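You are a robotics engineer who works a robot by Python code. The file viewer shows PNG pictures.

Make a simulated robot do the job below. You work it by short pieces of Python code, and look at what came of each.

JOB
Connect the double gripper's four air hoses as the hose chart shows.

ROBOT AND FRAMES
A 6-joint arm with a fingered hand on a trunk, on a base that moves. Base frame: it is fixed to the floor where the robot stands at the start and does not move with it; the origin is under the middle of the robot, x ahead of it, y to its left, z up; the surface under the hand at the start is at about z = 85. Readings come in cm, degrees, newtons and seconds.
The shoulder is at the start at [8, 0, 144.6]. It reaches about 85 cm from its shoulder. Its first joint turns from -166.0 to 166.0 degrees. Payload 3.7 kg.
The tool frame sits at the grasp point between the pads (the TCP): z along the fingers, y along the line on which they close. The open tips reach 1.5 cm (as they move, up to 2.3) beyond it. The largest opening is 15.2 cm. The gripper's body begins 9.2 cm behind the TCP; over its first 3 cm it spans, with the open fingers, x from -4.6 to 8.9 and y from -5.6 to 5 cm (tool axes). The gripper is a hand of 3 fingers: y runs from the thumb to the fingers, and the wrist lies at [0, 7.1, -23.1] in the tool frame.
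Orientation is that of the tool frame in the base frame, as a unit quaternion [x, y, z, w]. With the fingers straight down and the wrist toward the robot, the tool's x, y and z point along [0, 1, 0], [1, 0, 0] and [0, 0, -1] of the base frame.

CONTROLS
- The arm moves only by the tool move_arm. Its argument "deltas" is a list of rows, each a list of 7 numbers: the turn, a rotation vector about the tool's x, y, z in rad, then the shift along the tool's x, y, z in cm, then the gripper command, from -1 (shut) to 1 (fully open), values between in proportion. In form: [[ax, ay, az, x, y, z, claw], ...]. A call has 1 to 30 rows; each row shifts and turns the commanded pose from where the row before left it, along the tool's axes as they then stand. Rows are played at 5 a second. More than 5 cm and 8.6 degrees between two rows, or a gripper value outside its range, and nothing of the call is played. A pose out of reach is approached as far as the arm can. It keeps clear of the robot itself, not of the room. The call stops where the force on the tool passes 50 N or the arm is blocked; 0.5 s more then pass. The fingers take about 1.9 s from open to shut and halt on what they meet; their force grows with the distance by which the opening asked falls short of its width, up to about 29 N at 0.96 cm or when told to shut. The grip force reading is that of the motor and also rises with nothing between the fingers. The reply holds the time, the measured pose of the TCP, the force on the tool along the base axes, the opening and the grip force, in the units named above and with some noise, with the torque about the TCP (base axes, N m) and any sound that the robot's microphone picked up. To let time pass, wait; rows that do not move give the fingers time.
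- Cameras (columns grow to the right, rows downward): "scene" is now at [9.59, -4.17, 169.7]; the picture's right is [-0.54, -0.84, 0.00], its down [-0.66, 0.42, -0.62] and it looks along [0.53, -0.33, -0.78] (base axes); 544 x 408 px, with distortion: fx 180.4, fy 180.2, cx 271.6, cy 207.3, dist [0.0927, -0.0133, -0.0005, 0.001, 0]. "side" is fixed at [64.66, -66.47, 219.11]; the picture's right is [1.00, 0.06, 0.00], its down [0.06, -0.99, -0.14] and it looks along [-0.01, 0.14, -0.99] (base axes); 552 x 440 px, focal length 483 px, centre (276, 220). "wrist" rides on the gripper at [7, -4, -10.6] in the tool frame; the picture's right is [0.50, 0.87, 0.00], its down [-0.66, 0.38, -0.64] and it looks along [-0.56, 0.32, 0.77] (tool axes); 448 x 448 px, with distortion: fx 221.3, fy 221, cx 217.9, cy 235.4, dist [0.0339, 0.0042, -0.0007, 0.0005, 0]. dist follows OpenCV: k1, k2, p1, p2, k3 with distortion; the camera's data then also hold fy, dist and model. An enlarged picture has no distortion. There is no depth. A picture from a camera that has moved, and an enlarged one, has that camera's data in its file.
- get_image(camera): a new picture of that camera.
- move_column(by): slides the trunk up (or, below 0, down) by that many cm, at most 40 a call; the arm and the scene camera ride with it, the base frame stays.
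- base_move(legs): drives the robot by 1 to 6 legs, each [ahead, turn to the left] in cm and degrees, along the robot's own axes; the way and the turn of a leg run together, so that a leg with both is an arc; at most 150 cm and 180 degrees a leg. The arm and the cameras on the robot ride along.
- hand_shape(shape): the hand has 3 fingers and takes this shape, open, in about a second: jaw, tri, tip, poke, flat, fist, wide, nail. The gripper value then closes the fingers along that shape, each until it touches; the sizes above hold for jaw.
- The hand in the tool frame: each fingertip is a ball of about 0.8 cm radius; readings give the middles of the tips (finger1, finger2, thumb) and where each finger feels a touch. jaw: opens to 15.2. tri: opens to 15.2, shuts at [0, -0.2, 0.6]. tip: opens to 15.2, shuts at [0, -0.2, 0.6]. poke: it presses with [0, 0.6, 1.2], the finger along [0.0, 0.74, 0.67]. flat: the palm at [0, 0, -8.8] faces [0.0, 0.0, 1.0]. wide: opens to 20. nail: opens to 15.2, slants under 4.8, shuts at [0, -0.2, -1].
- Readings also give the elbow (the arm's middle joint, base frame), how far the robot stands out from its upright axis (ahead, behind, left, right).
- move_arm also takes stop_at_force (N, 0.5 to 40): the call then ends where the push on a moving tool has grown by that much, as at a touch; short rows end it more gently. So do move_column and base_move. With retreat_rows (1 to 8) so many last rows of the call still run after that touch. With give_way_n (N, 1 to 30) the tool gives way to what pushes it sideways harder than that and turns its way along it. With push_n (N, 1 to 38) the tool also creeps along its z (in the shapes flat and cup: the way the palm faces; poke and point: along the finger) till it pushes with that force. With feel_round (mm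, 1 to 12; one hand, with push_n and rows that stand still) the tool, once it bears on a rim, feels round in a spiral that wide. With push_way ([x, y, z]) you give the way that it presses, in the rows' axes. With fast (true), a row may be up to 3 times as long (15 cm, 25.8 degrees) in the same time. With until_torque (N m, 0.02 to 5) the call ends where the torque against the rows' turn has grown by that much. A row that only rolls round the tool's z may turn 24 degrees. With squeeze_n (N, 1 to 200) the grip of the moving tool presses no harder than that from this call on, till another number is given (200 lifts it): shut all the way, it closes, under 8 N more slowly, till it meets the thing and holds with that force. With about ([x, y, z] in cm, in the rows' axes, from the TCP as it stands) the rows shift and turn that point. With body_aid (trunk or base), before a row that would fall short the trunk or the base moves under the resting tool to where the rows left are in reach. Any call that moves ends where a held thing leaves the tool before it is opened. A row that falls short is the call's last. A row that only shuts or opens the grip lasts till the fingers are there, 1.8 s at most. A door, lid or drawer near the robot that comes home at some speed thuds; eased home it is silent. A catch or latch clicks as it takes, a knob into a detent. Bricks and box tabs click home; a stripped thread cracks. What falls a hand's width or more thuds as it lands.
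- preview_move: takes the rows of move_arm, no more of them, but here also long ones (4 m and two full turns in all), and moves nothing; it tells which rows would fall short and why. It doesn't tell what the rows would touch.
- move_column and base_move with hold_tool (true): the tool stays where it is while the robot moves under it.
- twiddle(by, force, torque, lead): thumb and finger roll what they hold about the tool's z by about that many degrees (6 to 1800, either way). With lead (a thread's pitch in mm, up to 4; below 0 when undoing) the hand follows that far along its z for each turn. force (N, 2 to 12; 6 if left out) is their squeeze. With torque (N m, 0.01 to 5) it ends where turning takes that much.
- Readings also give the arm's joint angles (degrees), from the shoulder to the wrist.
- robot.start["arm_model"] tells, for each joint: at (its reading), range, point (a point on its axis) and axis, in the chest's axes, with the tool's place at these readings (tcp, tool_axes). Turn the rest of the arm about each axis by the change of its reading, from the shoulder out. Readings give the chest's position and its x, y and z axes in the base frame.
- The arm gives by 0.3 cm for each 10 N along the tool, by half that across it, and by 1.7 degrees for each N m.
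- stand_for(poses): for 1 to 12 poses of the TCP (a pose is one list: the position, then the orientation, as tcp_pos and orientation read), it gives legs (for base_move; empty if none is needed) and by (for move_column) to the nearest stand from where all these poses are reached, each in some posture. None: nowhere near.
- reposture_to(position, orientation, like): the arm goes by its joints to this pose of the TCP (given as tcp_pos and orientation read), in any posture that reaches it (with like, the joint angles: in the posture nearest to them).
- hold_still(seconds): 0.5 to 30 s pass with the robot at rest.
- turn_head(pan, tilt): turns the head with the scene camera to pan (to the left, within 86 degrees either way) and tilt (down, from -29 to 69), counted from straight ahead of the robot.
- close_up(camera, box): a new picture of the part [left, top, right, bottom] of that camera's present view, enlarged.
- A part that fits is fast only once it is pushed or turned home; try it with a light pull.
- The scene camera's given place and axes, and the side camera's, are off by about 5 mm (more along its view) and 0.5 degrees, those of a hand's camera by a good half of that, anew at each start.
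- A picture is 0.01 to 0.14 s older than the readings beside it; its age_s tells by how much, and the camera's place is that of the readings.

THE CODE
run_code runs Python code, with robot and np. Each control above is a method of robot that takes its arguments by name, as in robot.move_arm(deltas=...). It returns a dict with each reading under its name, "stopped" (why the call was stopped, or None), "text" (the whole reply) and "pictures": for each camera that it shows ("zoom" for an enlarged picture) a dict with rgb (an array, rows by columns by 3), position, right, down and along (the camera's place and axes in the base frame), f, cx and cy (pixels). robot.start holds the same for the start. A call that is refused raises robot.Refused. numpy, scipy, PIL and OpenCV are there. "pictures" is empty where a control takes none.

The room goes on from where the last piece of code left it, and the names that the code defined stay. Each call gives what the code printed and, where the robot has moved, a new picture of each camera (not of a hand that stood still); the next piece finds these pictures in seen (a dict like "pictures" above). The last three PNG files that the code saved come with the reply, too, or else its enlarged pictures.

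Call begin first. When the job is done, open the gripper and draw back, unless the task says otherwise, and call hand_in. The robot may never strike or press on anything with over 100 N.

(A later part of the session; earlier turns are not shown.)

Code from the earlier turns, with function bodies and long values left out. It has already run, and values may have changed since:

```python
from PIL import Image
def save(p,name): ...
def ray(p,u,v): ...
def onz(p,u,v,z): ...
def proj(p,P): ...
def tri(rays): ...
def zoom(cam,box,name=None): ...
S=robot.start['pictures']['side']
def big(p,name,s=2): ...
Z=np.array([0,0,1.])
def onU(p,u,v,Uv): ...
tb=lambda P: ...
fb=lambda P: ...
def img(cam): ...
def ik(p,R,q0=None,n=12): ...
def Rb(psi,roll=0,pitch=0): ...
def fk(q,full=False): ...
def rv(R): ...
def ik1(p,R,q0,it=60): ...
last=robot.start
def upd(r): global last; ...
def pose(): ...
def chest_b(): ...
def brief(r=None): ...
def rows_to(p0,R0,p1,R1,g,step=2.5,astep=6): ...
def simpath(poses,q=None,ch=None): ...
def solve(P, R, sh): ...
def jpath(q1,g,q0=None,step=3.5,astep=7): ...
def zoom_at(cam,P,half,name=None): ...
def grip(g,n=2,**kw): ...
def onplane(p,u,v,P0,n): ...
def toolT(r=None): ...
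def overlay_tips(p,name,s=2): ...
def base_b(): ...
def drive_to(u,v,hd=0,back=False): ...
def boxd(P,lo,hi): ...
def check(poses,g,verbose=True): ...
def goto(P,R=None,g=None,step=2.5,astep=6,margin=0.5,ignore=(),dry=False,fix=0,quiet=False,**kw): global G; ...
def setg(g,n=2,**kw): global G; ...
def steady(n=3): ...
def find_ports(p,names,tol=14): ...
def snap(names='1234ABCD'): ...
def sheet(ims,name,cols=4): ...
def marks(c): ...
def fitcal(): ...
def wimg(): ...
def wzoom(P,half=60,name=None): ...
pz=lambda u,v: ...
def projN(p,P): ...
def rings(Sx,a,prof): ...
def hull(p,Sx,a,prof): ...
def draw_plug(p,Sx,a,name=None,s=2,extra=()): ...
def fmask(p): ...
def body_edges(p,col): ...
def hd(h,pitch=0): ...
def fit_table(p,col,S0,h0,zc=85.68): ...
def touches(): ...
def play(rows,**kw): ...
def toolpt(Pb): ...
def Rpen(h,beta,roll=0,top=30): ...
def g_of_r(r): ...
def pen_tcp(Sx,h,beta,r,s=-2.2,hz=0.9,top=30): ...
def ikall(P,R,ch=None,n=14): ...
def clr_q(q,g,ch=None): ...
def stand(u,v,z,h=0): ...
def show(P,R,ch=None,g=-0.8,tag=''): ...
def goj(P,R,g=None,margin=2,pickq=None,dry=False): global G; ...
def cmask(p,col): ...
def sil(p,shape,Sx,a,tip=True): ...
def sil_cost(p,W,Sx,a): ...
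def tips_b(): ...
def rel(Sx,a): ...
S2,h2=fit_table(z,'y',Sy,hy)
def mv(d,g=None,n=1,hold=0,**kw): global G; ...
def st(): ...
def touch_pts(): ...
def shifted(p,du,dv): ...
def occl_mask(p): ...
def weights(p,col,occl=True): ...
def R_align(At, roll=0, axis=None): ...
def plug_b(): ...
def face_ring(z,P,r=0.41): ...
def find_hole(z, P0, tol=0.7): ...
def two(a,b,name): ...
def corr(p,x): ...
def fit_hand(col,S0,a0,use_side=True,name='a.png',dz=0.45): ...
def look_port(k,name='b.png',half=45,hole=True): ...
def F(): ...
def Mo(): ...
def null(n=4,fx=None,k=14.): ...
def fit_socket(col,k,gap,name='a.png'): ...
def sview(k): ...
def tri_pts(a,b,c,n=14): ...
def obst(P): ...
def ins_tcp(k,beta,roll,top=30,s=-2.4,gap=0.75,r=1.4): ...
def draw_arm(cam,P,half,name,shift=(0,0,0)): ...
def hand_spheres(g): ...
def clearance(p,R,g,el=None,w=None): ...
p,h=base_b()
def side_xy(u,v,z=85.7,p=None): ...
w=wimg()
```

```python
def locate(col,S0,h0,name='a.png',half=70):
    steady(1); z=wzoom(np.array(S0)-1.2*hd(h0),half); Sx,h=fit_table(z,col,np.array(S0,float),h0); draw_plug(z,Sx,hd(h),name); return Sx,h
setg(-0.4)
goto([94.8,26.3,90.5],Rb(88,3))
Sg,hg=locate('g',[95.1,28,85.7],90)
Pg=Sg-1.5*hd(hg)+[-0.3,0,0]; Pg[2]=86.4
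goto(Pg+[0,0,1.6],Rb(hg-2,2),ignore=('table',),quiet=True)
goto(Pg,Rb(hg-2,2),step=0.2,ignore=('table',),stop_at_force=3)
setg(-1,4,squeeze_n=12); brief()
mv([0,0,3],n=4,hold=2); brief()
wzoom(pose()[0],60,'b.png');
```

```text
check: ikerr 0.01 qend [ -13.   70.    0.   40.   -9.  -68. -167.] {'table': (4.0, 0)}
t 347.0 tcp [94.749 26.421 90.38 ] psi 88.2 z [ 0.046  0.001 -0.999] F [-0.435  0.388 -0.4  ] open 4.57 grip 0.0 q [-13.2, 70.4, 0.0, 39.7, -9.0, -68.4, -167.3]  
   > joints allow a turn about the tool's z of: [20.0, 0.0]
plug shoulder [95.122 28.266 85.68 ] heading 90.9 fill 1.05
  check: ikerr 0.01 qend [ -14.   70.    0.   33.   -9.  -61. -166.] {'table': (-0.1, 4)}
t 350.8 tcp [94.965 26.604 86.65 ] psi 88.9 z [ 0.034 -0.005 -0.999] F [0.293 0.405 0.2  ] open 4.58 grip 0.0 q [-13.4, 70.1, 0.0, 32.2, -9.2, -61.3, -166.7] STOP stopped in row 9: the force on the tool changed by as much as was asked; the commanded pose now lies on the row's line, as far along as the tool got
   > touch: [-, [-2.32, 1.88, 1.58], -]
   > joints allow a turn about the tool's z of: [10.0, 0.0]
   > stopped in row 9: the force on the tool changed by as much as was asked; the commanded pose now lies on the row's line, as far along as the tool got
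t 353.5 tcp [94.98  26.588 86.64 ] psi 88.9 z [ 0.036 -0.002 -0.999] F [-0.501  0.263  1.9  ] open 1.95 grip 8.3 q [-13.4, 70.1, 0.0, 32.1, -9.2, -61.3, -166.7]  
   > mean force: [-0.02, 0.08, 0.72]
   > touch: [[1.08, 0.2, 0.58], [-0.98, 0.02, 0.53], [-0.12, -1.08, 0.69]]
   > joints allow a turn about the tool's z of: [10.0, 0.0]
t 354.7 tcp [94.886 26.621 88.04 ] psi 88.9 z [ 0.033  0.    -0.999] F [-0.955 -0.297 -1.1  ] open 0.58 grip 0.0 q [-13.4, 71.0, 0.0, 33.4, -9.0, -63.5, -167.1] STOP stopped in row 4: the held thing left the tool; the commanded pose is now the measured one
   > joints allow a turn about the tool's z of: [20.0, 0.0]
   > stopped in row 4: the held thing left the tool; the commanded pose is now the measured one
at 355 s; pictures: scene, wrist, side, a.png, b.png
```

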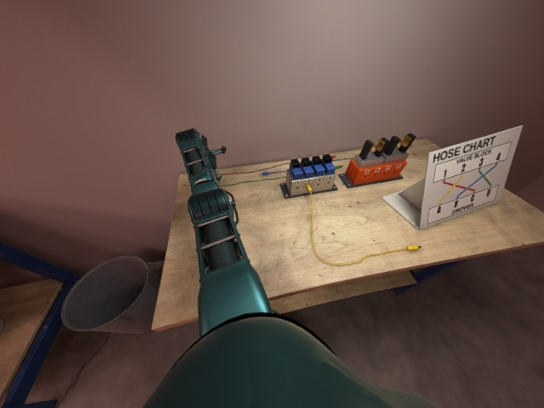

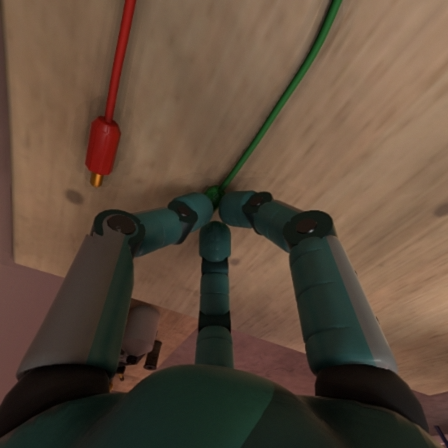

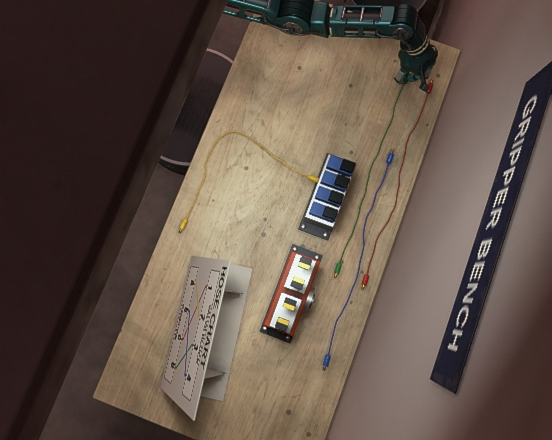

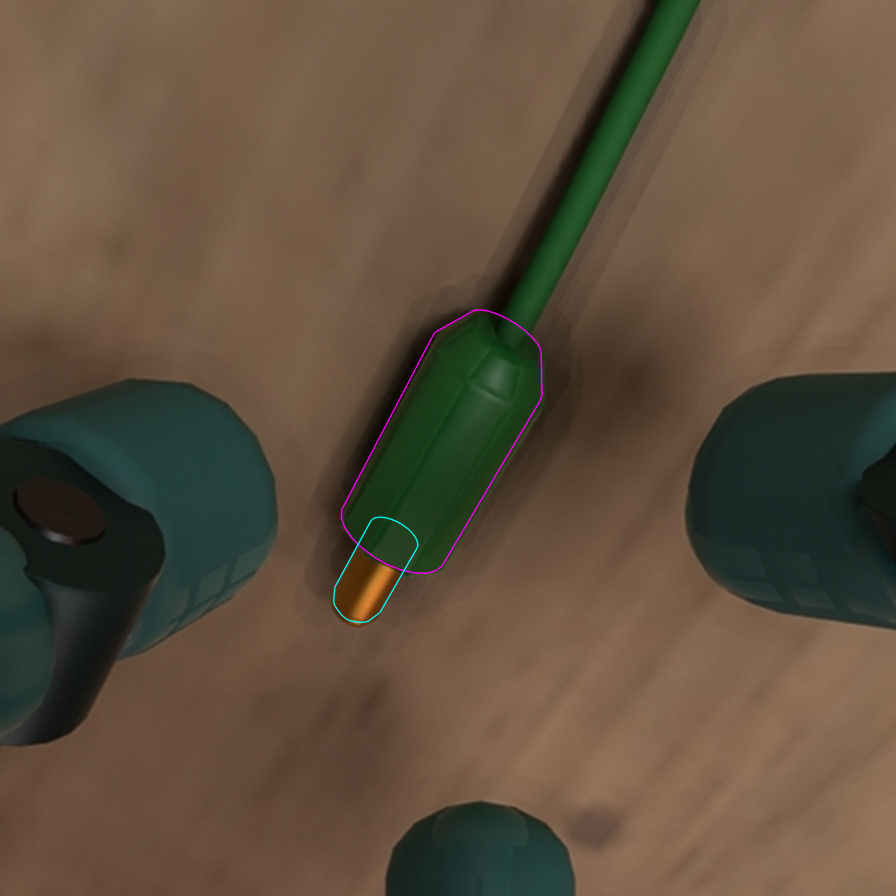

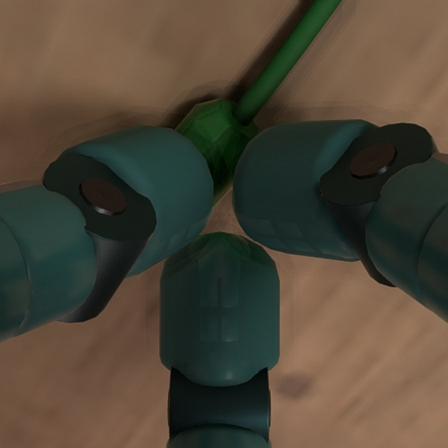

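```python
mv([0,0,3],n=2)
upd(robot.hand_shape(shape='nail')); setg(g_of_r(2.75),3,squeeze_n=200); print(last['opening'],last['fingertips'])
goto([94.9,26.6,88.6],Rb(88,2),ignore=('table',))
Sg,hg=locate('g',Sg,hg)
Pg=Sg-1.5*hd(hg)+[-0.3,0,0]; Pg[2]=84.6
goto(Pg+[0,0,2.5],Rb(hg-2,1.5),ignore=('table',),quiet=True)
goto(Pg,Rb(hg-2,1.5),step=0.2,ignore=('table',),stop_at_force=3); steady(1); brief()
wzoom(pose()[0],70,'b.png');
```

```text
3.89 [[2.36, 1.49, -0.95], [-2.44, 1.43, -0.96], [0.08, -2.73, -1.04]]
  check: ikerr 0.00 qend [ -14.   71.    0.   34.  -10.  -64. -166.] {'table': (2.2, 0)}
t 360.4 tcp [95.048 26.504 88.68 ] psi 88.1 z [ 0.032 -0.004 -0.999] F [-0.435  0.388  0.8  ] open 3.88 grip 0.0 q [-13.3, 72.1, 0.0, 32.0, -9.6, -63.3, -166.2]  
   > joints allow a turn about the tool's z of: [10.0, 0.0]
plug shoulder [95.637 28.821 85.68 ] heading 81.8 fill 1.03
  check: ikerr 0.22 qend [ -15.   76.    0.   13.  -19.  -52. -151.] {'table': (-0.8, 0)}
t 365.1 tcp [94.824 27.324 84.99 ] psi 79.8 z [ 0.027  0.    -1.   ] F [ 0.376 -0.197  0.1  ] open 3.89 grip 0.1 q [-14.9, 77.3, 0.0, 12.5, -18.5, -52.0, -150.9] STOP stopped in row 13: the force on the tool changed by as much as was asked; the commanded pose now lies on the row's line, as far along as the tool got
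   > touch: [[1.97, 1.51, -0.25], -, -]
   > joints allow a turn about the tool's z of: [0.0, -10.0]
   > stopped in row 13: the force on the tool changed by as much as was asked; the commanded pose now lies on the row's line, as far along as the tool got
t 365.6 tcp [94.824 27.324 84.99 ] psi 79.8 z [ 0.027  0.    -1.   ] F [0.615 0.715 1.6  ] open 3.89 grip 0.1 q [-14.9, 77.3, 0.0, 12.6, -18.5, -52.1, -150.9]  
   > mean force: [0.53, 0.05, 1.08]
   > touch: [[1.93, 1.45, -0.26], -, -]
at 366 s; pictures: scene, wrist, side, a.png, b.png
```

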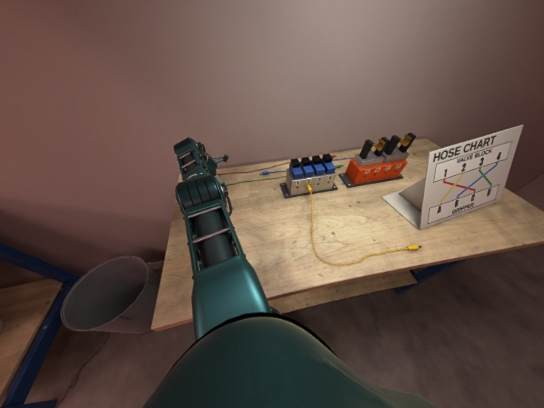

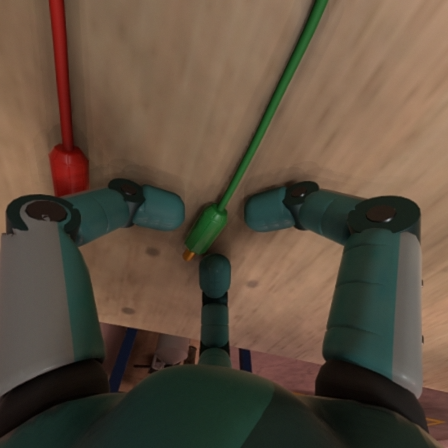

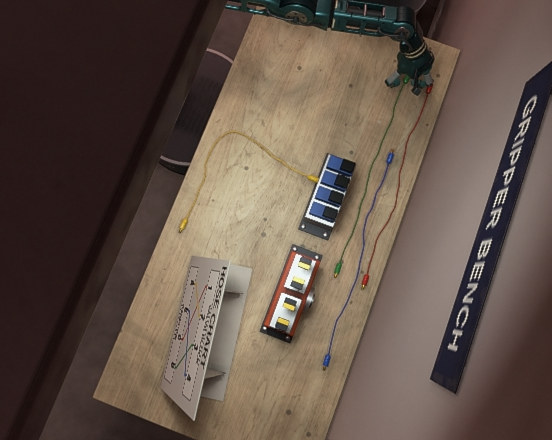

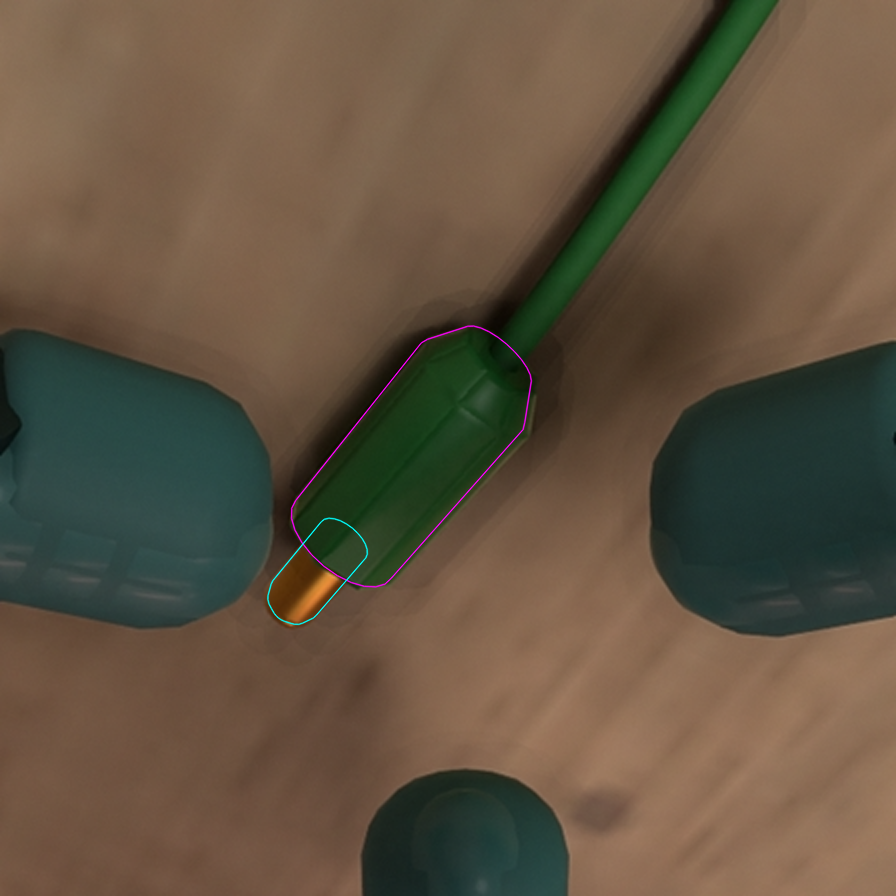

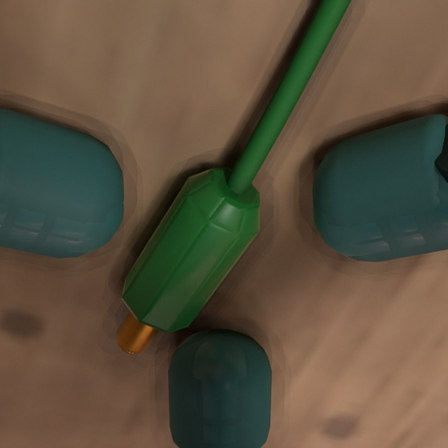

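```python
G=-1
upd(robot.move_arm(deltas=[[0,0,0,0,0,0,-1]]*6,squeeze_n=6,push_n=3)); brief(); print(last['fingertips'])
ims=[wzoom(pose()[0],60)['rgb']]
mv([0,0,2.4],n=3,hold=2); brief(); ims.append(wzoom(pose()[0],60)['rgb'])
mv([0,0,0],hold=6,squeeze_n=12); brief(); print(last['fingertips']); ims.append(wzoom(pose()[0],60)['rgb'])
sheet(ims,'a.png',3)
```

```text
t 369.1 tcp [95.039 27.308 84.72 ] psi 79.8 z [ 0.031  0.002 -1.   ] F [-0.56   0.454  2.7  ] open 1.86 grip 5.5 q [-14.8, 77.4, 0.0, 12.0, -18.7, -51.3, -150.6]  
   > mean force: [-0.71, 0.16, 3.16]
   > touch: [[1.18, 0.27, -0.89], [-1.28, 0.31, -0.89], [0.0, -1.26, -0.97]]
   > joints allow a turn about the tool's z of: [0.0, -10.0]
[[1.35, 0.77, -1.13], [-1.42, 0.8, -1.15], [-0.03, -1.88, -0.98]]
t 370.6 tcp [94.961 27.221 86.91 ] psi 79.8 z [ 0.03   0.003 -1.   ] F [ 0.036  0.221 -0.4  ] open 1.85 grip 6.2 q [-14.8, 73.7, 0.0, 25.0, -16.7, -60.3, -154.1]  
   > mean force: [-0.04, -0.06, 0.14]
   > touch: [[1.32, 0.2, -1.14], [-1.3, 0.27, -0.97], [-0.04, -1.25, -1.03]]
   > joints allow a turn about the tool's z of: [0.0, -10.0]
t 372.5 tcp [94.971 27.224 86.91 ] psi 79.8 z [ 0.03   0.003 -1.   ] F [-0.023  0.412  0.8  ] open 1.68 grip 11.5 q [-14.8, 73.7, 0.0, 25.0, -16.7, -60.3, -154.1]  
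   > mean force: [-0.15, -0.2, 0.03]
   > touch: [[1.04, 0.12, -1.1], [-1.12, 0.02, -1.07], [0.01, -1.32, -1.01]]
   > joints allow a turn about the tool's z of: [0.0, -10.0]
[[1.14, 0.69, -1.19], [-1.17, 0.7, -1.04], [-0.03, -1.81, -1.02]]
at 373 s; pictures: scene, wrist, side, a.png
```

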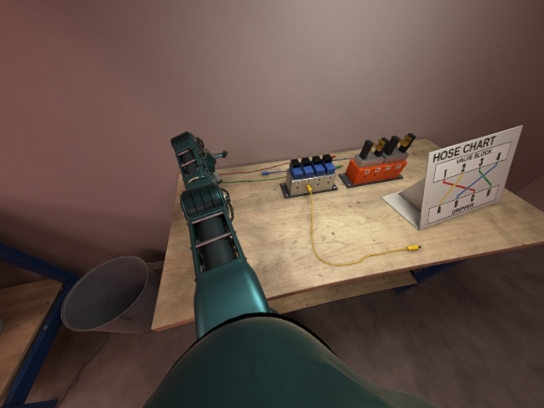

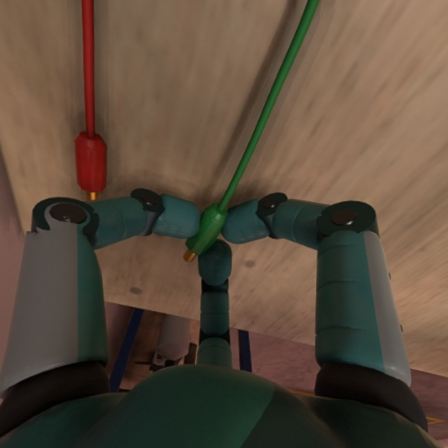

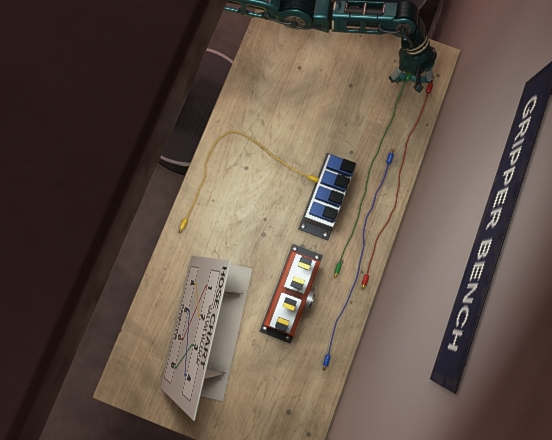

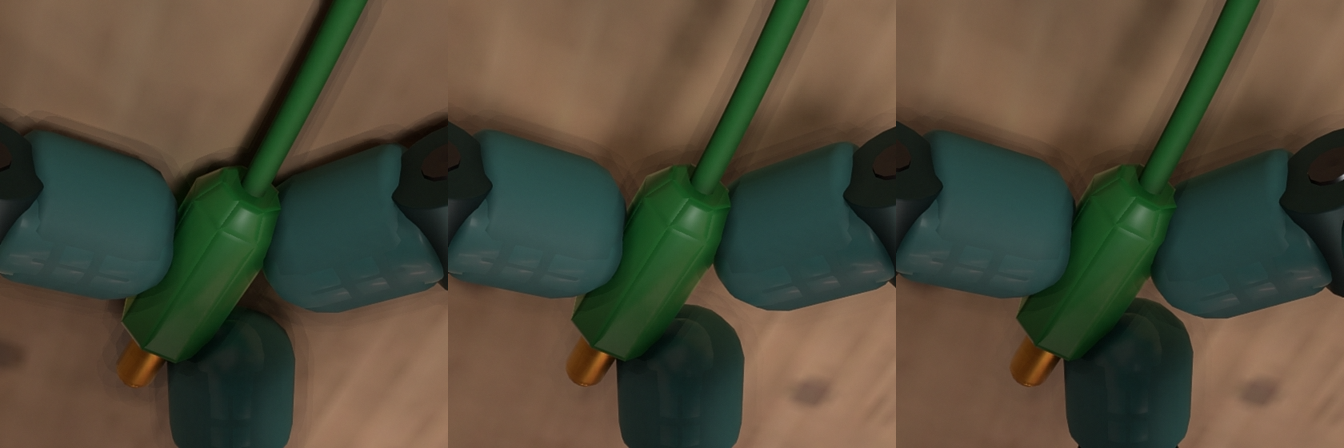

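```python
goto([88,36,95],Rb(75,5),step=1.5,ignore=('table',))
upd(robot.move_column(by=12)); 
p,R=pose(); goto([76,38,p[2]],Rb(90,10),step=1.5,astep=4)
upd(robot.move_column(by=12)); brief()
```

```text
check: ikerr 0.00 qend [ -27.   65.    0.   61.  -26.  -89. -150.] {'table': (1.3, 0)}
t 375.0 tcp [88.065 36.08  95.08 ] psi 75.0 z [ 0.078 -0.022 -0.997] F [0.698 0.113 0.2  ] open 1.7 grip 12.0 q [-26.6, 65.9, 0.0, 60.5, -26.4, -89.0, -149.5]  
   > touch: [[1.08, 0.08, -1.03], [-1.23, 0.15, -1.14], [0.08, -1.33, -1.03]]
   > joints allow a turn about the tool's z of: [40.0, -20.0]
  check: ikerr 0.00 qend [ -34.   48.    0.  105.  -25. -106. -166.] {}
t 379.8 tcp [ 75.897  38.02  106.92 ] psi 90.0 z [ 0.182 -0.001 -0.983] F [ 0.603  0.083 -0.5  ] open 1.73 grip 12.4 q [-34.1, 47.5, 0.0, 105.4, -24.8, -105.5, -165.6]  
   > touch: [[1.03, 0.1, -1.05], [-1.2, 0.11, -1.06], [0.03, -1.27, -1.1]]
   > joints allow a turn about the tool's z of: [40.0, -10.0]
t 382.0 tcp [ 75.933  38.041 118.92 ] psi 89.8 z [ 0.179  0.001 -0.984] F [-0.095 -0.03  -0.3  ] open 1.72 grip 12.0 q [-34.1, 47.3, 0.0, 105.1, -24.7, -105.2, -165.4]  
   > touch: [[1.14, 0.14, -1.07], [-1.18, 0.12, -1.07], [0.03, -1.34, -1.05]]
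at 382 s; pictures: scene, wrist, side
```

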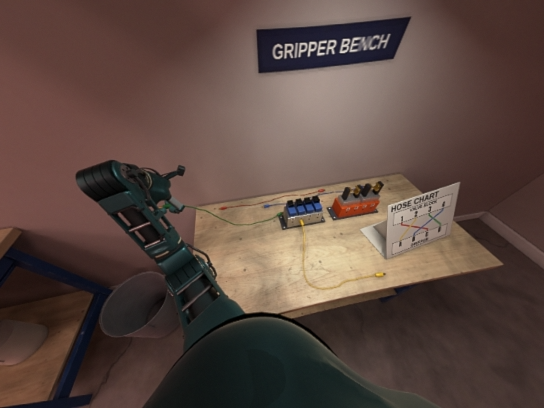

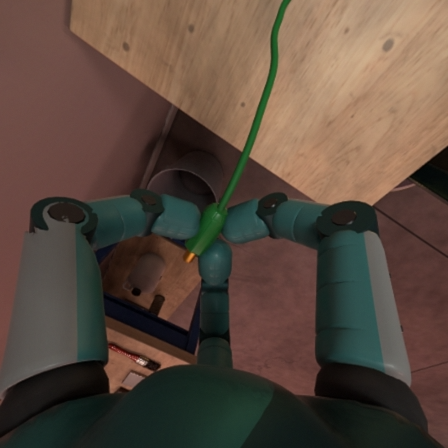

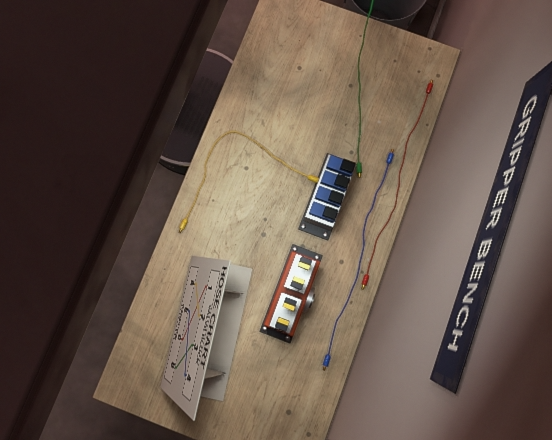

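```python
upd(robot.move_column(by=7)); p,R=pose()
goto([72,44,p[2]+2],Rb(100,18),step=1.2,astep=4,dry=True)
goto([72,44,p[2]+2],Rb(100,18),step=1.2,astep=4)
goto([60,46,p[2]+2],Rb(115,20),step=1.2,astep=4,dry=True)
```

```text
check: ikerr 0.00 qend [ -43.   45.    0.  113.  -27. -103. -169.] {}
  check: ikerr 0.00 qend [ -43.   45.    0.  113.  -27. -103. -169.] {}
t 385.9 tcp [ 72.048  43.922 128.05 ] psi 100.2 z [ 0.302  0.052 -0.952] F [ 0.239  0.912 -0.2  ] open 1.71 grip 11.9 q [-43.3, 45.3, 0.0, 113.1, -26.3, -103.1, -168.9]  
   > touch: [[1.09, 0.09, -1.06], [-1.14, 0.11, -1.07], [0.0, -1.32, -1.15]]
   > joints allow a turn about the tool's z of: [50.0, 0.0]
  check: ikerr 1.78 qend [ -55.   38.    0.  135.  -26. -114. -172.] {}
at 386 s; pictures: scene, wrist, side
```

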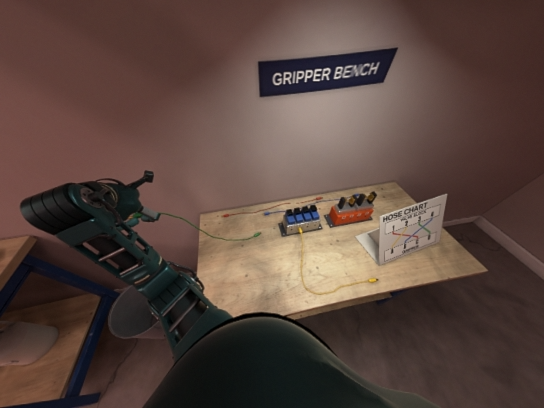

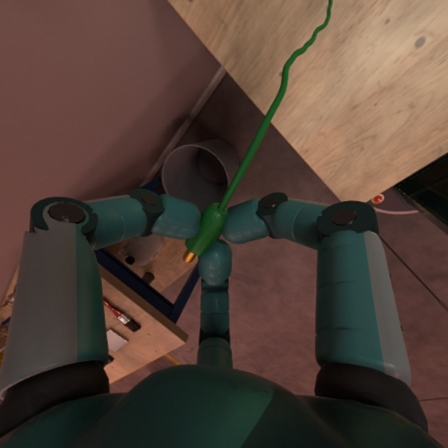

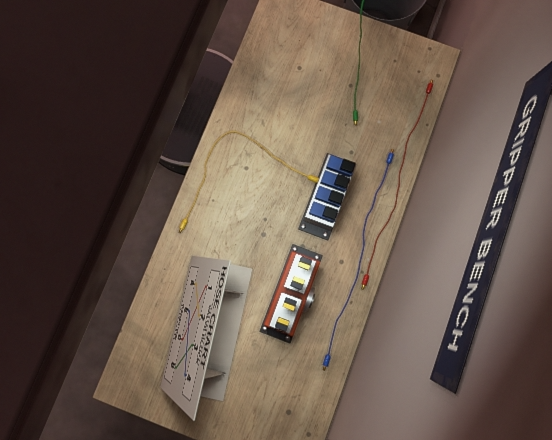

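```python
p,R=pose()
goto([58,38,116],Rb(100,12),step=1.2,astep=4)
s1=img('side')['rgb']
goto([56,35,104],Rb(100,5),step=1.2,astep=4)
Image.fromarray(s1).save('a.png')
```

```text
check: ikerr 0.00 qend [ -51.   17.    0.  139.  -31. -108. -165.] {}
t 389.9 tcp [ 57.768  38.019 115.93 ] psi 99.9 z [ 0.206  0.035 -0.978] F [-0.56   0.454  0.   ] open 1.71 grip 12.2 q [-51.3, 16.7, 0.0, 139.0, -31.4, -108.0, -164.3]  
   > touch: [[1.13, 0.07, -1.17], [-1.19, 0.11, -1.14], [-0.07, -1.24, -1.08]]
   > joints allow a turn about the tool's z of: [30.0, -10.0]
  check: ikerr 0.00 qend [ -46.   -0.    0.  130.  -23.  -90. -155.] {}
t 392.8 tcp [ 56.149  35.011 103.99 ] psi 99.8 z [ 0.084  0.012 -0.996] F [ 0.214 -0.352 -1.2  ] open 1.71 grip 11.5 q [-46.1, 0.1, 0.0, 129.9, -23.2, -90.4, -154.9]  
   > touch: [[1.1, 0.08, -1.21], [-1.19, 0.08, -1.09], [0.06, -1.3, -1.11]]
   > joints allow a turn about the tool's z of: [50.0, -10.0]
at 393 s; pictures: scene, wrist, side, a.png
```

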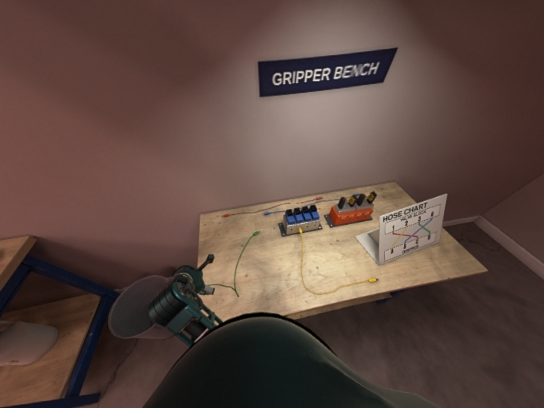

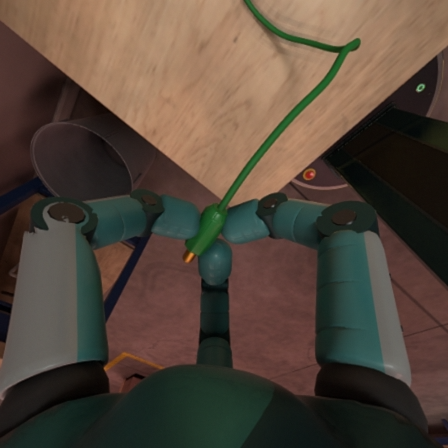

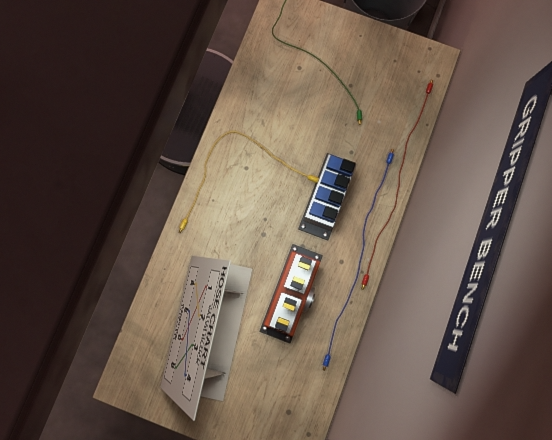

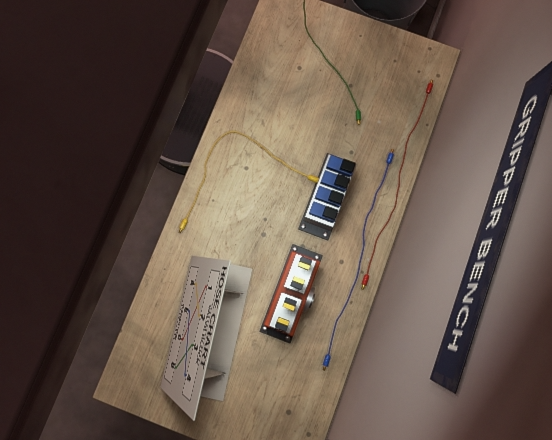

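```python
goto([64,35,94],Rb(70,0),step=1.2,astep=4)
upd(robot.move_column(by=-9,hold_tool=True))
goto([68,34,87],Rb(50,0),step=1.2,astep=4,ignore=('table',))
mv([0,0,-2.4],n=10,stop_at_force=3); brief()
setg(g_of_r(2.7),3); mv([0,0,6],n=4); brief()
```

```text
check: ikerr 0.00 qend [ -39.   11.    0.   94.  -33.  -82. -125.] {}
t 395.5 tcp [64.129 35.182 93.94 ] psi 70.2 z [ 0.006  0.003 -1.   ] F [0.  0.  0.8] open 1.65 grip 11.8 q [-39.7, 10.9, 0.0, 94.6, -33.0, -82.0, -125.2]  
   > touch: [[1.13, 0.11, -0.99], [-1.22, 0.13, -1.09], [0.0, -1.29, -1.12]]
   > joints allow a turn about the tool's z of: [60.0, -40.0]
  check: ikerr 0.00 qend [ -36.   20.    0.   85.  -38.  -92. -112.] {'table': (0.6, 0)}
t 399.5 tcp [68.065 33.81  87.12 ] psi 49.7 z [ 0.007 -0.003 -1.   ] F [-0.65  0.74  0.  ] open 1.66 grip 12.1 q [-36.4, 19.5, 0.0, 86.1, -38.4, -91.8, -112.0]  
   > touch: [[1.05, 0.15, -1.07], [-1.16, 0.08, -1.1], [-0.02, -1.33, -1.16]]
   > joints allow a turn about the tool's z of: [40.0, -50.0]
t 402.0 tcp [68.134 33.926 84.6  ] psi 49.9 z [ 0.009  0.001 -1.   ] F [ 0.781 -0.49   2.1  ] open 1.75 grip 11.6 q [-36.4, 19.2, 0.0, 81.3, -38.5, -87.7, -108.8]  
   > touch: [[1.13, 0.06, -1.22], [-1.23, 0.13, -1.14], [0.0, -1.27, -1.1]]
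   > joints allow a turn about the tool's z of: [50.0, -50.0]
t 405.5 tcp [67.923 33.829 90.59 ] psi 50.0 z [ 0.001  0.003 -1.   ] F [-0.244  0.448  0.   ] open 3.86 grip 0.1 q [-36.3, 20.7, 0.0, 92.2, -38.5, -97.6, -116.6]  
   > joints allow a turn about the tool's z of: [30.0, -50.0]
at 405 s; pictures: scene, wrist, side
```

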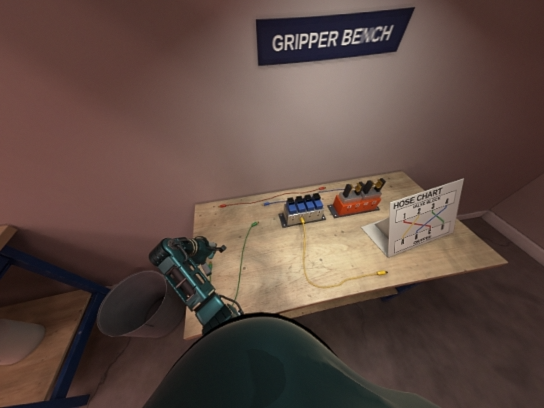

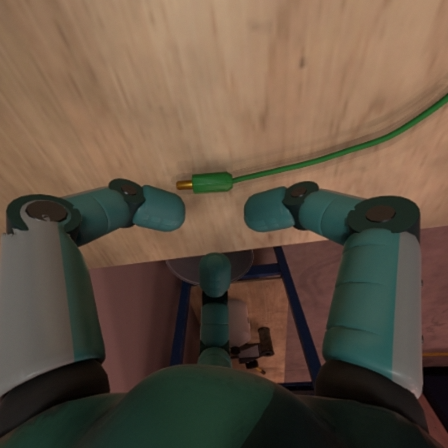

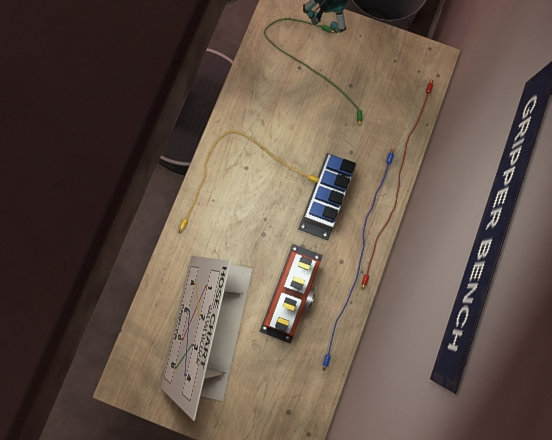

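```python
def ik_pen(P,R,ch):
    c,Rc=ch; d=Rc.T@(np.array(P)-c)-[8,0,0]; best=None
    for j5,j7 in ((20,40),(-20,20),(0,110),(50,0)):
        q,e=ik1(Rc.T@(np.array(P)-c),Rc.T@R,[-np.degrees(np.arctan2(d[1],d[0])),20,0,80,j5,-75,j7],it=30)
        if e<0.05: return q
    return None
def rep(tag,P,R,ch,g=-0.8):
    q=ik_pen(P,R,ch)
    print('  ',tag,None if q is None else (q.round(0),{k:(round(v[0],1),v[1]) for k,v in clr_q(q,g,ch).items() if v[0]<3.5 and k not in('valve','grip')}))
for ch in (stand(20.5,16,137),stand(20.5,0,133),stand(20.5,-8,133)):
    print(ch[0])
    rep('F',[85,11,87],Rpen(-70,48),ch); rep('N',[66,28,87],Rpen(20,48),ch)
    rep('3',*ins_tcp('3',45,0),ch); rep('1',*ins_tcp('1',45,0),ch)
    for k,ro in (('D',62),('C',55),('B',45),('A',25)): rep(k,*ins_tcp(k,47,ro),ch)
```

```text
[ 20.5  16.  137. ]
   F (array([ -6.,  31.,   0.,  61.,  -9., -54., 126.]), {'table': (0.2, 4)})
   N (array([ -4.,  -3.,   0., 109.,  38., -96.,  39.]), {'table': (0.2, 4)})
   3 (array([ 47.,  46.,   0.,  40.,  38., -98.,   1.]), {'plugs': (1.2, 9)})
   1 (array([  39.,   30.,    0.,   70.,   40., -104.,   16.]), {'plugs': (1.2, 5)})
   D None
   C None
   B None
   A None
[ 20.5   0.  133. ]
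   F (array([-24.,  40.,   0.,  52., -21., -60., 147.]), {'table': (0.2, 4)})
   N (array([-33.,   7.,   0., 106.,  29., -87.,  65.]), {'table': (0.2, 8)})
   3 (array([  32.,   24.,    0.,   89.,   43., -109.,   30.]), {'plugs': (1.2, 9)})
   1 (array([  21.,   18.,    0.,  100.,   41., -105.,   41.]), {'plugs': (1.2, 5)})
   D (array([ 43.,  39.,   0.,  50.,  -8., -59.,  -3.]), {'table': (1.8, 10), 'chart': (2.0, 16), 'rib': (2.6, 10)})
   C (array([ 41.,  35.,   0.,  62.,  -3., -72.,  -2.]), {'table': (2.3, 10)})
   B (array([ 40.,  34.,   0.,  69.,   4., -84.,   1.]), {'table': (2.9, 9)})
   A (array([ 42.,  38.,   0.,  66.,  19., -98.,   5.]), {})
[ 20.5  -8.  133. ]
   F (array([-32.,  58.,   0.,  14., -33., -45., 167.]), {'table': (0.2, 4)})
   N (array([-43.,  15.,   0.,  95.,  24., -80.,  72.]), {'table': (0.2, 4)})
   3 (array([  22.,   18.,    0.,   99.,   41., -106.,   40.]), {'plugs': (1.2, 9)})
   1 (array([   9.,   15.,    0.,  104.,   37., -100.,   50.]), {'plugs': (1.2, 5)})
   D (array([ 35.,  28.,   0.,  71., -11., -70.,   3.]), {'table': (1.7, 10), 'chart': (2.0, 16), 'rib': (2.6, 10)})
   C (array([ 33.,  26.,   0.,  79.,  -7., -80.,   5.]), {'table': (2.3, 10)})
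   B (array([ 31.,  25.,   0.,  84.,   1., -90.,   9.]), {'table': (2.9, 9)})
   A (array([  34.,   29.,    0.,   83.,   18., -103.,   14.]), {})
at 405 s; pictures: none, as the robot has not moved
```

```python
goto([70,32,104],Rb(60,10),quiet=True)
upd(robot.hand_shape(shape='jaw')); setg(g_of_r(2.9),3,squeeze_n=200)
goj(None,None,pickq=[-10,40,0,100,-10,-95,-120]); goj(None,None,pickq=[-10,35,0,105,0,-90,90])
def restand(v,u=20.6):
    upd(robot.base_move(legs=[[-3,0]]))
    drive_to(17.5,v,0)
    p,h=base_b(); upd(robot.base_move(legs=[[0,float(-h)],[float(u-p[0]),0]] if abs(h)>1 else [[float(u-p[0]),0]])); print(base_b(),last['stopped'])
restand(-3)
upd(robot.move_column(by=float(133.5-last['chest position'][2]))); brief()
upd(robot.turn_head(pan=-10,tilt=52))
```

```text
goj [ -10.   40.    0.  100.  -10.  -95. -120.] {}
t 412.5 tcp [ 84.743  27.274 111.69 ] psi 43.2 z [ 0.322  0.466 -0.824] F [ 0.03  -0.095  0.9  ] open 4.25 grip 0.0 q [-10.0, 40.0, 0.0, 100.1, -10.0, -94.8, -120.2]  
   > joints allow a turn about the tool's z of: [30.0, -50.0]
  goj [-10.  35.   0. 105.   0. -90.  90.] {}
t 419.4 tcp [ 88.098  13.845 114.97 ] psi -172.6 z [ 0.664 -0.563 -0.491] F [ 1.277  0.607 -0.5  ] open 4.25 grip 0.1 q [-10.0, 34.8, 0.0, 105.4, -0.2, -90.1, 90.1]  
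   > joints allow a turn about the tool's z of: [70.0, -40.0]
[[0, -88.34340149469057], [19.202006124668102, 0], [0, 90.54340149469056]]
(array([17.799, -3.61 ]), np.float64(0.3000000000000007)) None
t 430.1 tcp [ 85.349  -2.178 114.98 ] psi -170.3 z [ 0.69  -0.528 -0.495] F [ 0.089 -0.286 -0.1  ] open 4.25 grip 0.0 q [-9.9, 34.9, 0.0, 105.5, 0.2, -90.3, 90.3]  
(array([20.781, -3.299]), np.float64(0.3000000000000007)) None
t 432.7 tcp [ 88.183  -2.028 111.15 ] psi -170.4 z [ 0.691 -0.526 -0.497] F [-0.214  0.352  0.   ] open 4.25 grip 0.2 q [-9.9, 34.6, 0.0, 105.3, 0.2, -89.9, 90.3]
at 434 s; pictures: scene, wrist, side
```

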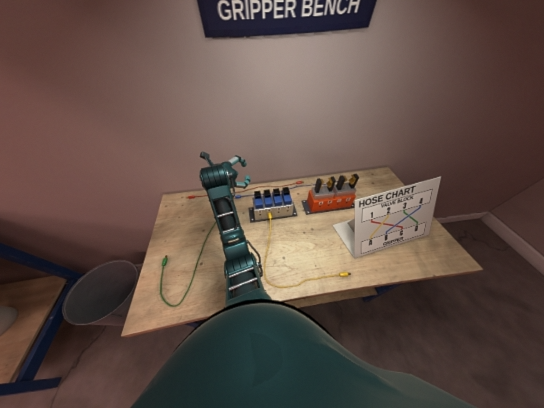

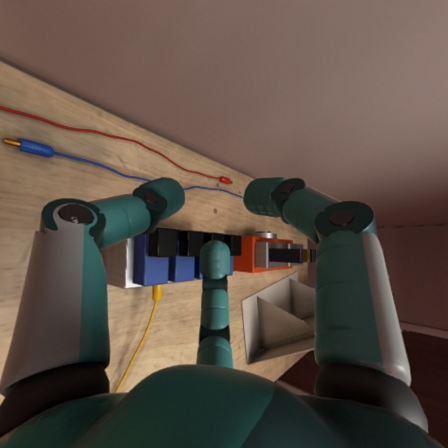

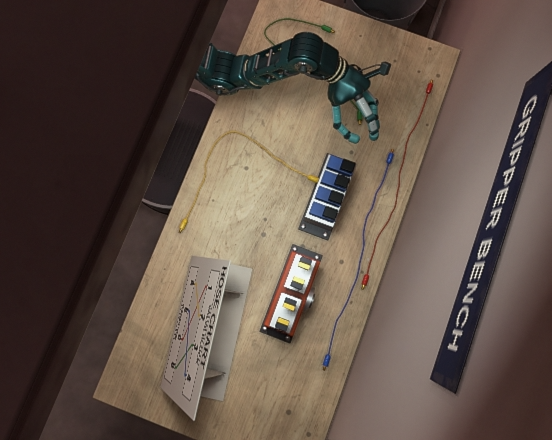

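```python
def guess(rear,tip):
    a=side_xy(*rear)+[-0.6,0.7,0]; b=side_xy(*tip)+[-0.6,0.7,0]; h=np.degrees(np.arctan2(*(b-a)[1::-1])); Sx=(a+b)/2+0.8*hd(h); Sx[2]=85.68; print('guess',Sx,h); return Sx,h
def pen_down(col,Sx,h,beta,s=-2.1):
    global S2,h2
    goto(pen_tcp(Sx,h,beta,1.9,s)+[0,0,3.3],Rpen(h,beta),g=g_of_r(2.9),quiet=True)
    Sx,h=locate(col,Sx,h,'a.png')
    Pg=pen_tcp(Sx,h,beta,1.9,s)
    goto(Pg+[0,0,1.7],Rpen(h,beta),g=g_of_r(2.35),ignore=('table',),quiet=True)
    Sx,h=locate(col,Sx,h,'a.png',60)
    Pg=pen_tcp(Sx,h,beta,1.9,s,hz=0.5); p,R=wimg()['tool']
    d=Pg-p; rows=rows_to(p,R,np.array([Pg[0],Pg[1],p[2]-0.4]),Rpen(h,beta),G)[0]; play(rows)
    mv([0,0,d[2]+0.4],n=12,stop_at_force=3); print('stopped' if last['stopped'] else 'no touch'); steady(1)
    z=wzoom(Sx-hd(h),60); S2,h2=fit_table(z,col,Sx,h); draw_plug(z,S2,hd(h2),'a.png'); print('tips rel',relc(z,S2,hd(h2)),touch_pts(),F())
def relc(z,Sx,a):
    p,R=z['tool']; T=p+np.array(last['fingertips'])@R.T; l=np.cross(Z,a); l/=np.linalg.norm(l); u=np.cross(a,l)
    return np.array([(T-Sx)@a,(T-Sx)@l,(T-Sx)@u]).T.round(2).tolist()
Sg,hg=guess((359,111),(360,125))
goto([82,12,100],Rpen(-60,40))
BETA=47
pen_down('g',Sg,hg,BETA)
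```

```text
guess [86.59   9.638 85.68 ] -66.84487904913377
  check: ikerr 0.00 qend [-32.  36.   0.  82. -24. -83. 132.] {}
t 435.8 tcp [81.921 11.921 99.71 ] psi 161.7 z [ 0.382 -0.665 -0.641] F [ 0.214 -0.352  0.5  ] open 4.25 grip 0.1 q [-32.1, 36.2, 0.0, 81.5, -24.2, -82.3, 132.8]  
   > joints allow a turn about the tool's z of: [30.0, -70.0]
plug shoulder [86.404 10.238 85.68 ] heading -68.1 fill 0.23
plug shoulder [86.471 10.31  85.68 ] heading -68.5 fill 0.81
stopped
plug shoulder [86.433 10.218 85.68 ] heading -67.9 fill 1.07
tips rel [[0.35, 0.08, 2.93], [-2.2, -2.0, 0.54], [-2.29, 1.99, 0.43]] [None, None, [-0.51, -2.49, 1.51]] [-0.315 -0.433  1.74 ]
at 443 s; pictures: scene, wrist, side, a.png
```

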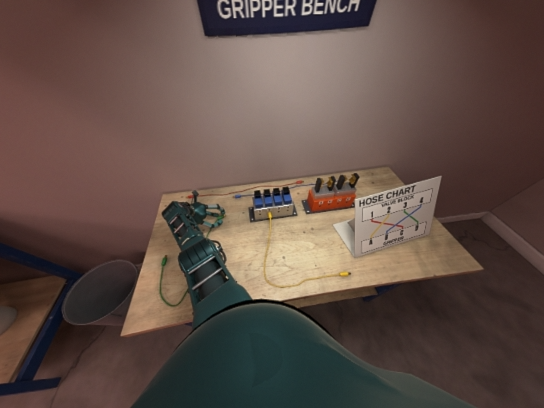

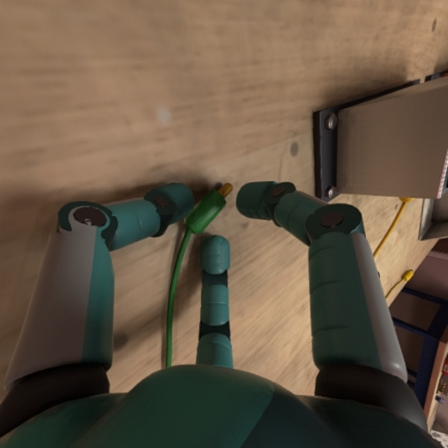

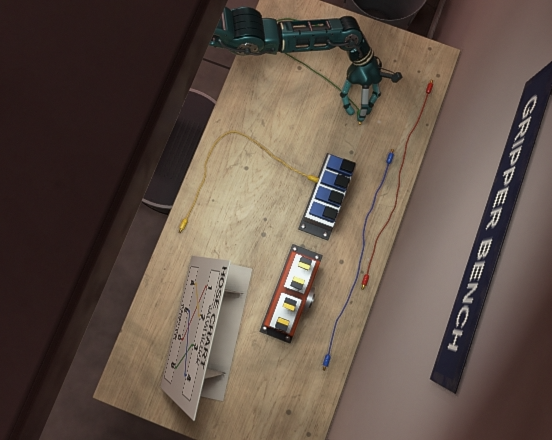

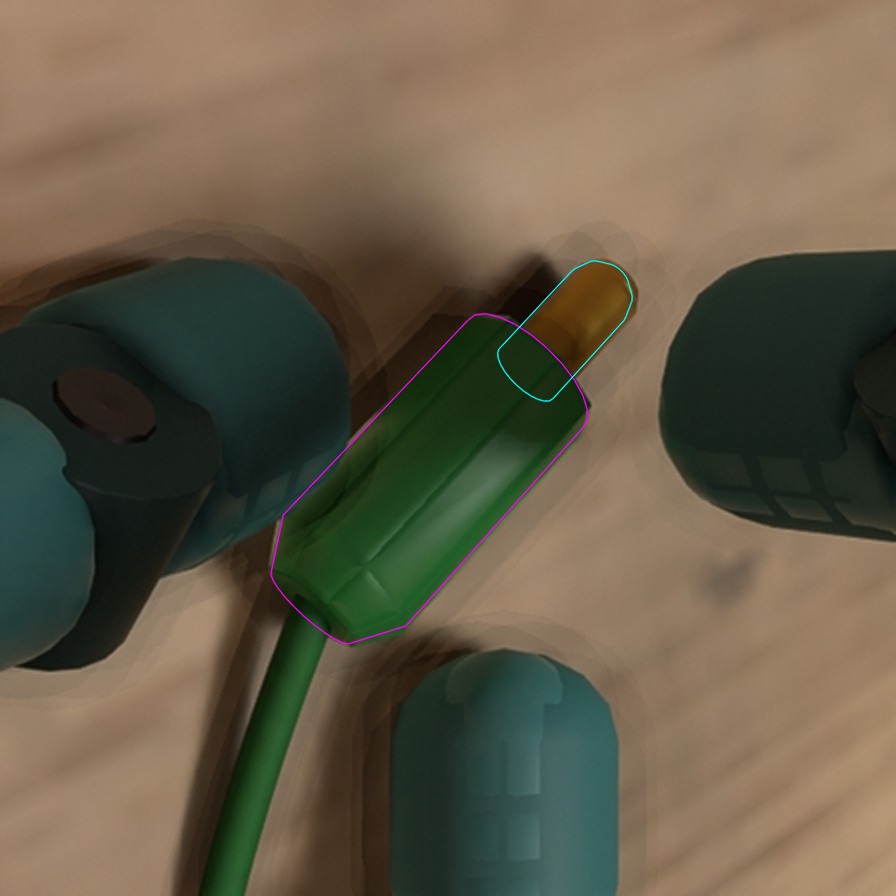

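```python
def pen_close(sq=12,name='a.png'):
    global ims
    ims=[]
    mv([0,0,-0.18],g_of_r(1.95),hold=3,squeeze_n=5); st()
    mv([0,0,-0.25],n=2,hold=2); st()
    mv([0,0,0],-1,hold=4,squeeze_n=sq); st()
    mv([0,0,1.2],n=3,hold=1); mv([0,0,2.4],n=3,hold=2); st()
    sheet(ims,name,4)
pen_close()
```

```text
open 2.6 grip 3.2 F [0.286 0.393 0.25 ] ['touch: [-, -, [-0.47, -1.72, 1.21]]']
[[-0.55, -0.08, 2.07], [-2.35, -1.38, 0.51], [-2.39, 1.53, 0.32]]
open 2.3 grip 1.9 F [ 0.164 -0.022  2.25 ] ['touch: [-, [-1.07, 0.15, 0.5], [-0.45, -1.49, 1.04]]']
[[-0.66, 0.23, 1.9], [-2.28, -1.02, 0.38], [-2.32, 1.68, 0.26]]
open 1.86 grip 12.1 F [0.579 0.83  2.72 ] ['touch: [[0.31, -0.1, 0.87], [-1.02, 0.04, 0.47], [-0.32, -1.1, 0.59]]']
[[-1.58, -0.04, 1.59], [-2.23, -1.19, 0.5], [-2.13, 1.24, 0.34]]
open 1.46 grip 5.1 F [-0.074 -0.201 -0.11 ] ['touch: [-, [-1.08, 0.06, 0.65], [-0.37, -0.89, 0.69]]']
[[-1.17, -0.08, 5.13], [-1.99, -1.25, 3.99], [-2.03, 1.11, 3.85]]
at 449 s; pictures: scene, wrist, side, a.png
```

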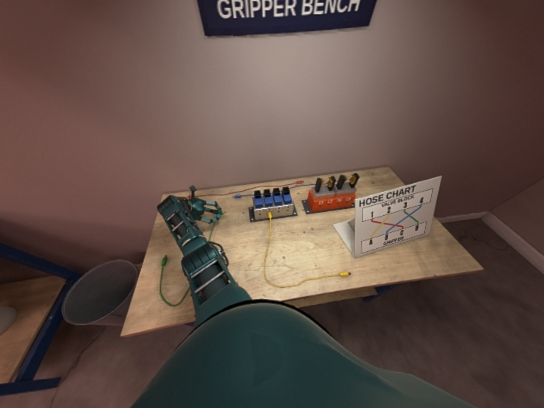

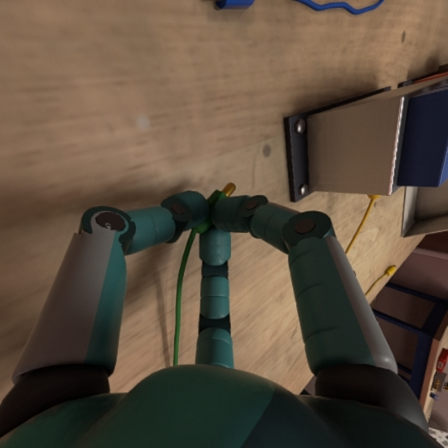

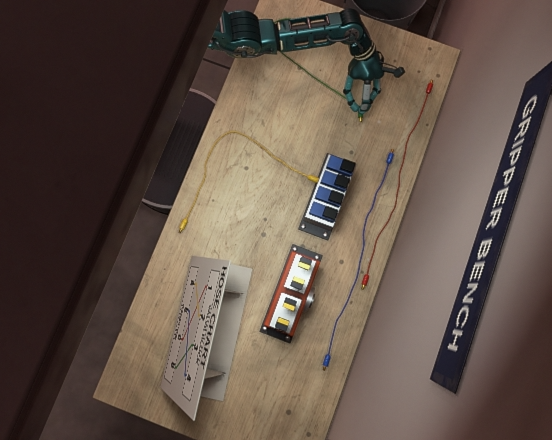

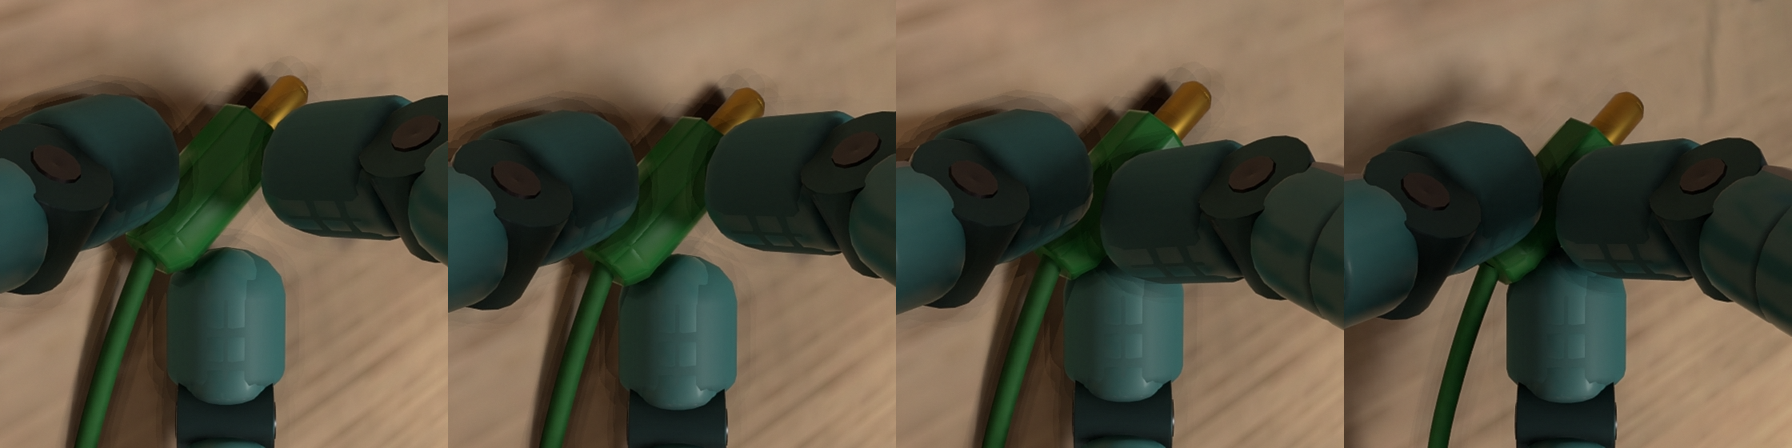

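```python
mv([0,0,0],hold=6,squeeze_n=18); brief(); steady(3); brief()
p,R=pose(); St=np.array([0.4,0.3,2.6]); At=np.array([0.866*np.sin(np.radians(40)),0.5*np.sin(np.radians(40)),np.cos(np.radians(40))])
St,At=fit_hand('g',*plug_b()); print('beta',np.degrees(np.arccos(At[2])))
```

```text
t 451.1 tcp [85.675 11.906 90.42 ] psi 150.0 z [ 0.242 -0.639 -0.73 ] F [-0.185  0.257  0.5  ] open 1.22 grip 7.7 q [-28.2, 45.5, 0.0, 47.0, -23.8, -61.6, 149.4]  
   > mean force: [0.07, 0.19, -0.19]
   > touch: [-, [-0.92, 0.1, 0.71], [-0.45, -0.84, 0.65]]
   > joints allow a turn about the tool's z of: [10.0, -40.0]
t 452.6 tcp [85.675 11.906 90.42 ] psi 150.0 z [ 0.242 -0.639 -0.73 ] F [ 0.435 -0.388  0.7  ] open 1.23 grip 8.1 q [-28.2, 45.5, 0.0, 47.0, -23.8, -61.6, 149.4]  
   > mean force: [0.03, -0.02, 0.06]
   > touch: [-, [-0.89, 0.14, 0.72], [-0.34, -0.88, 0.73]]
in hand: S [86.196 10.165 89.122] heading -65.9 pitch -1.6 tool S [0.411 0.296 2.286] a [0.639 0.314 0.702] shift [0.23  1.695]
   tips rel [[-1.65, 0.16, 1.43], [-2.09, -0.97, 0.4], [-2.03, 1.3, 0.43]]
beta 45.39606211819349
at 453 s; pictures: scene, wrist, side, a.png
```

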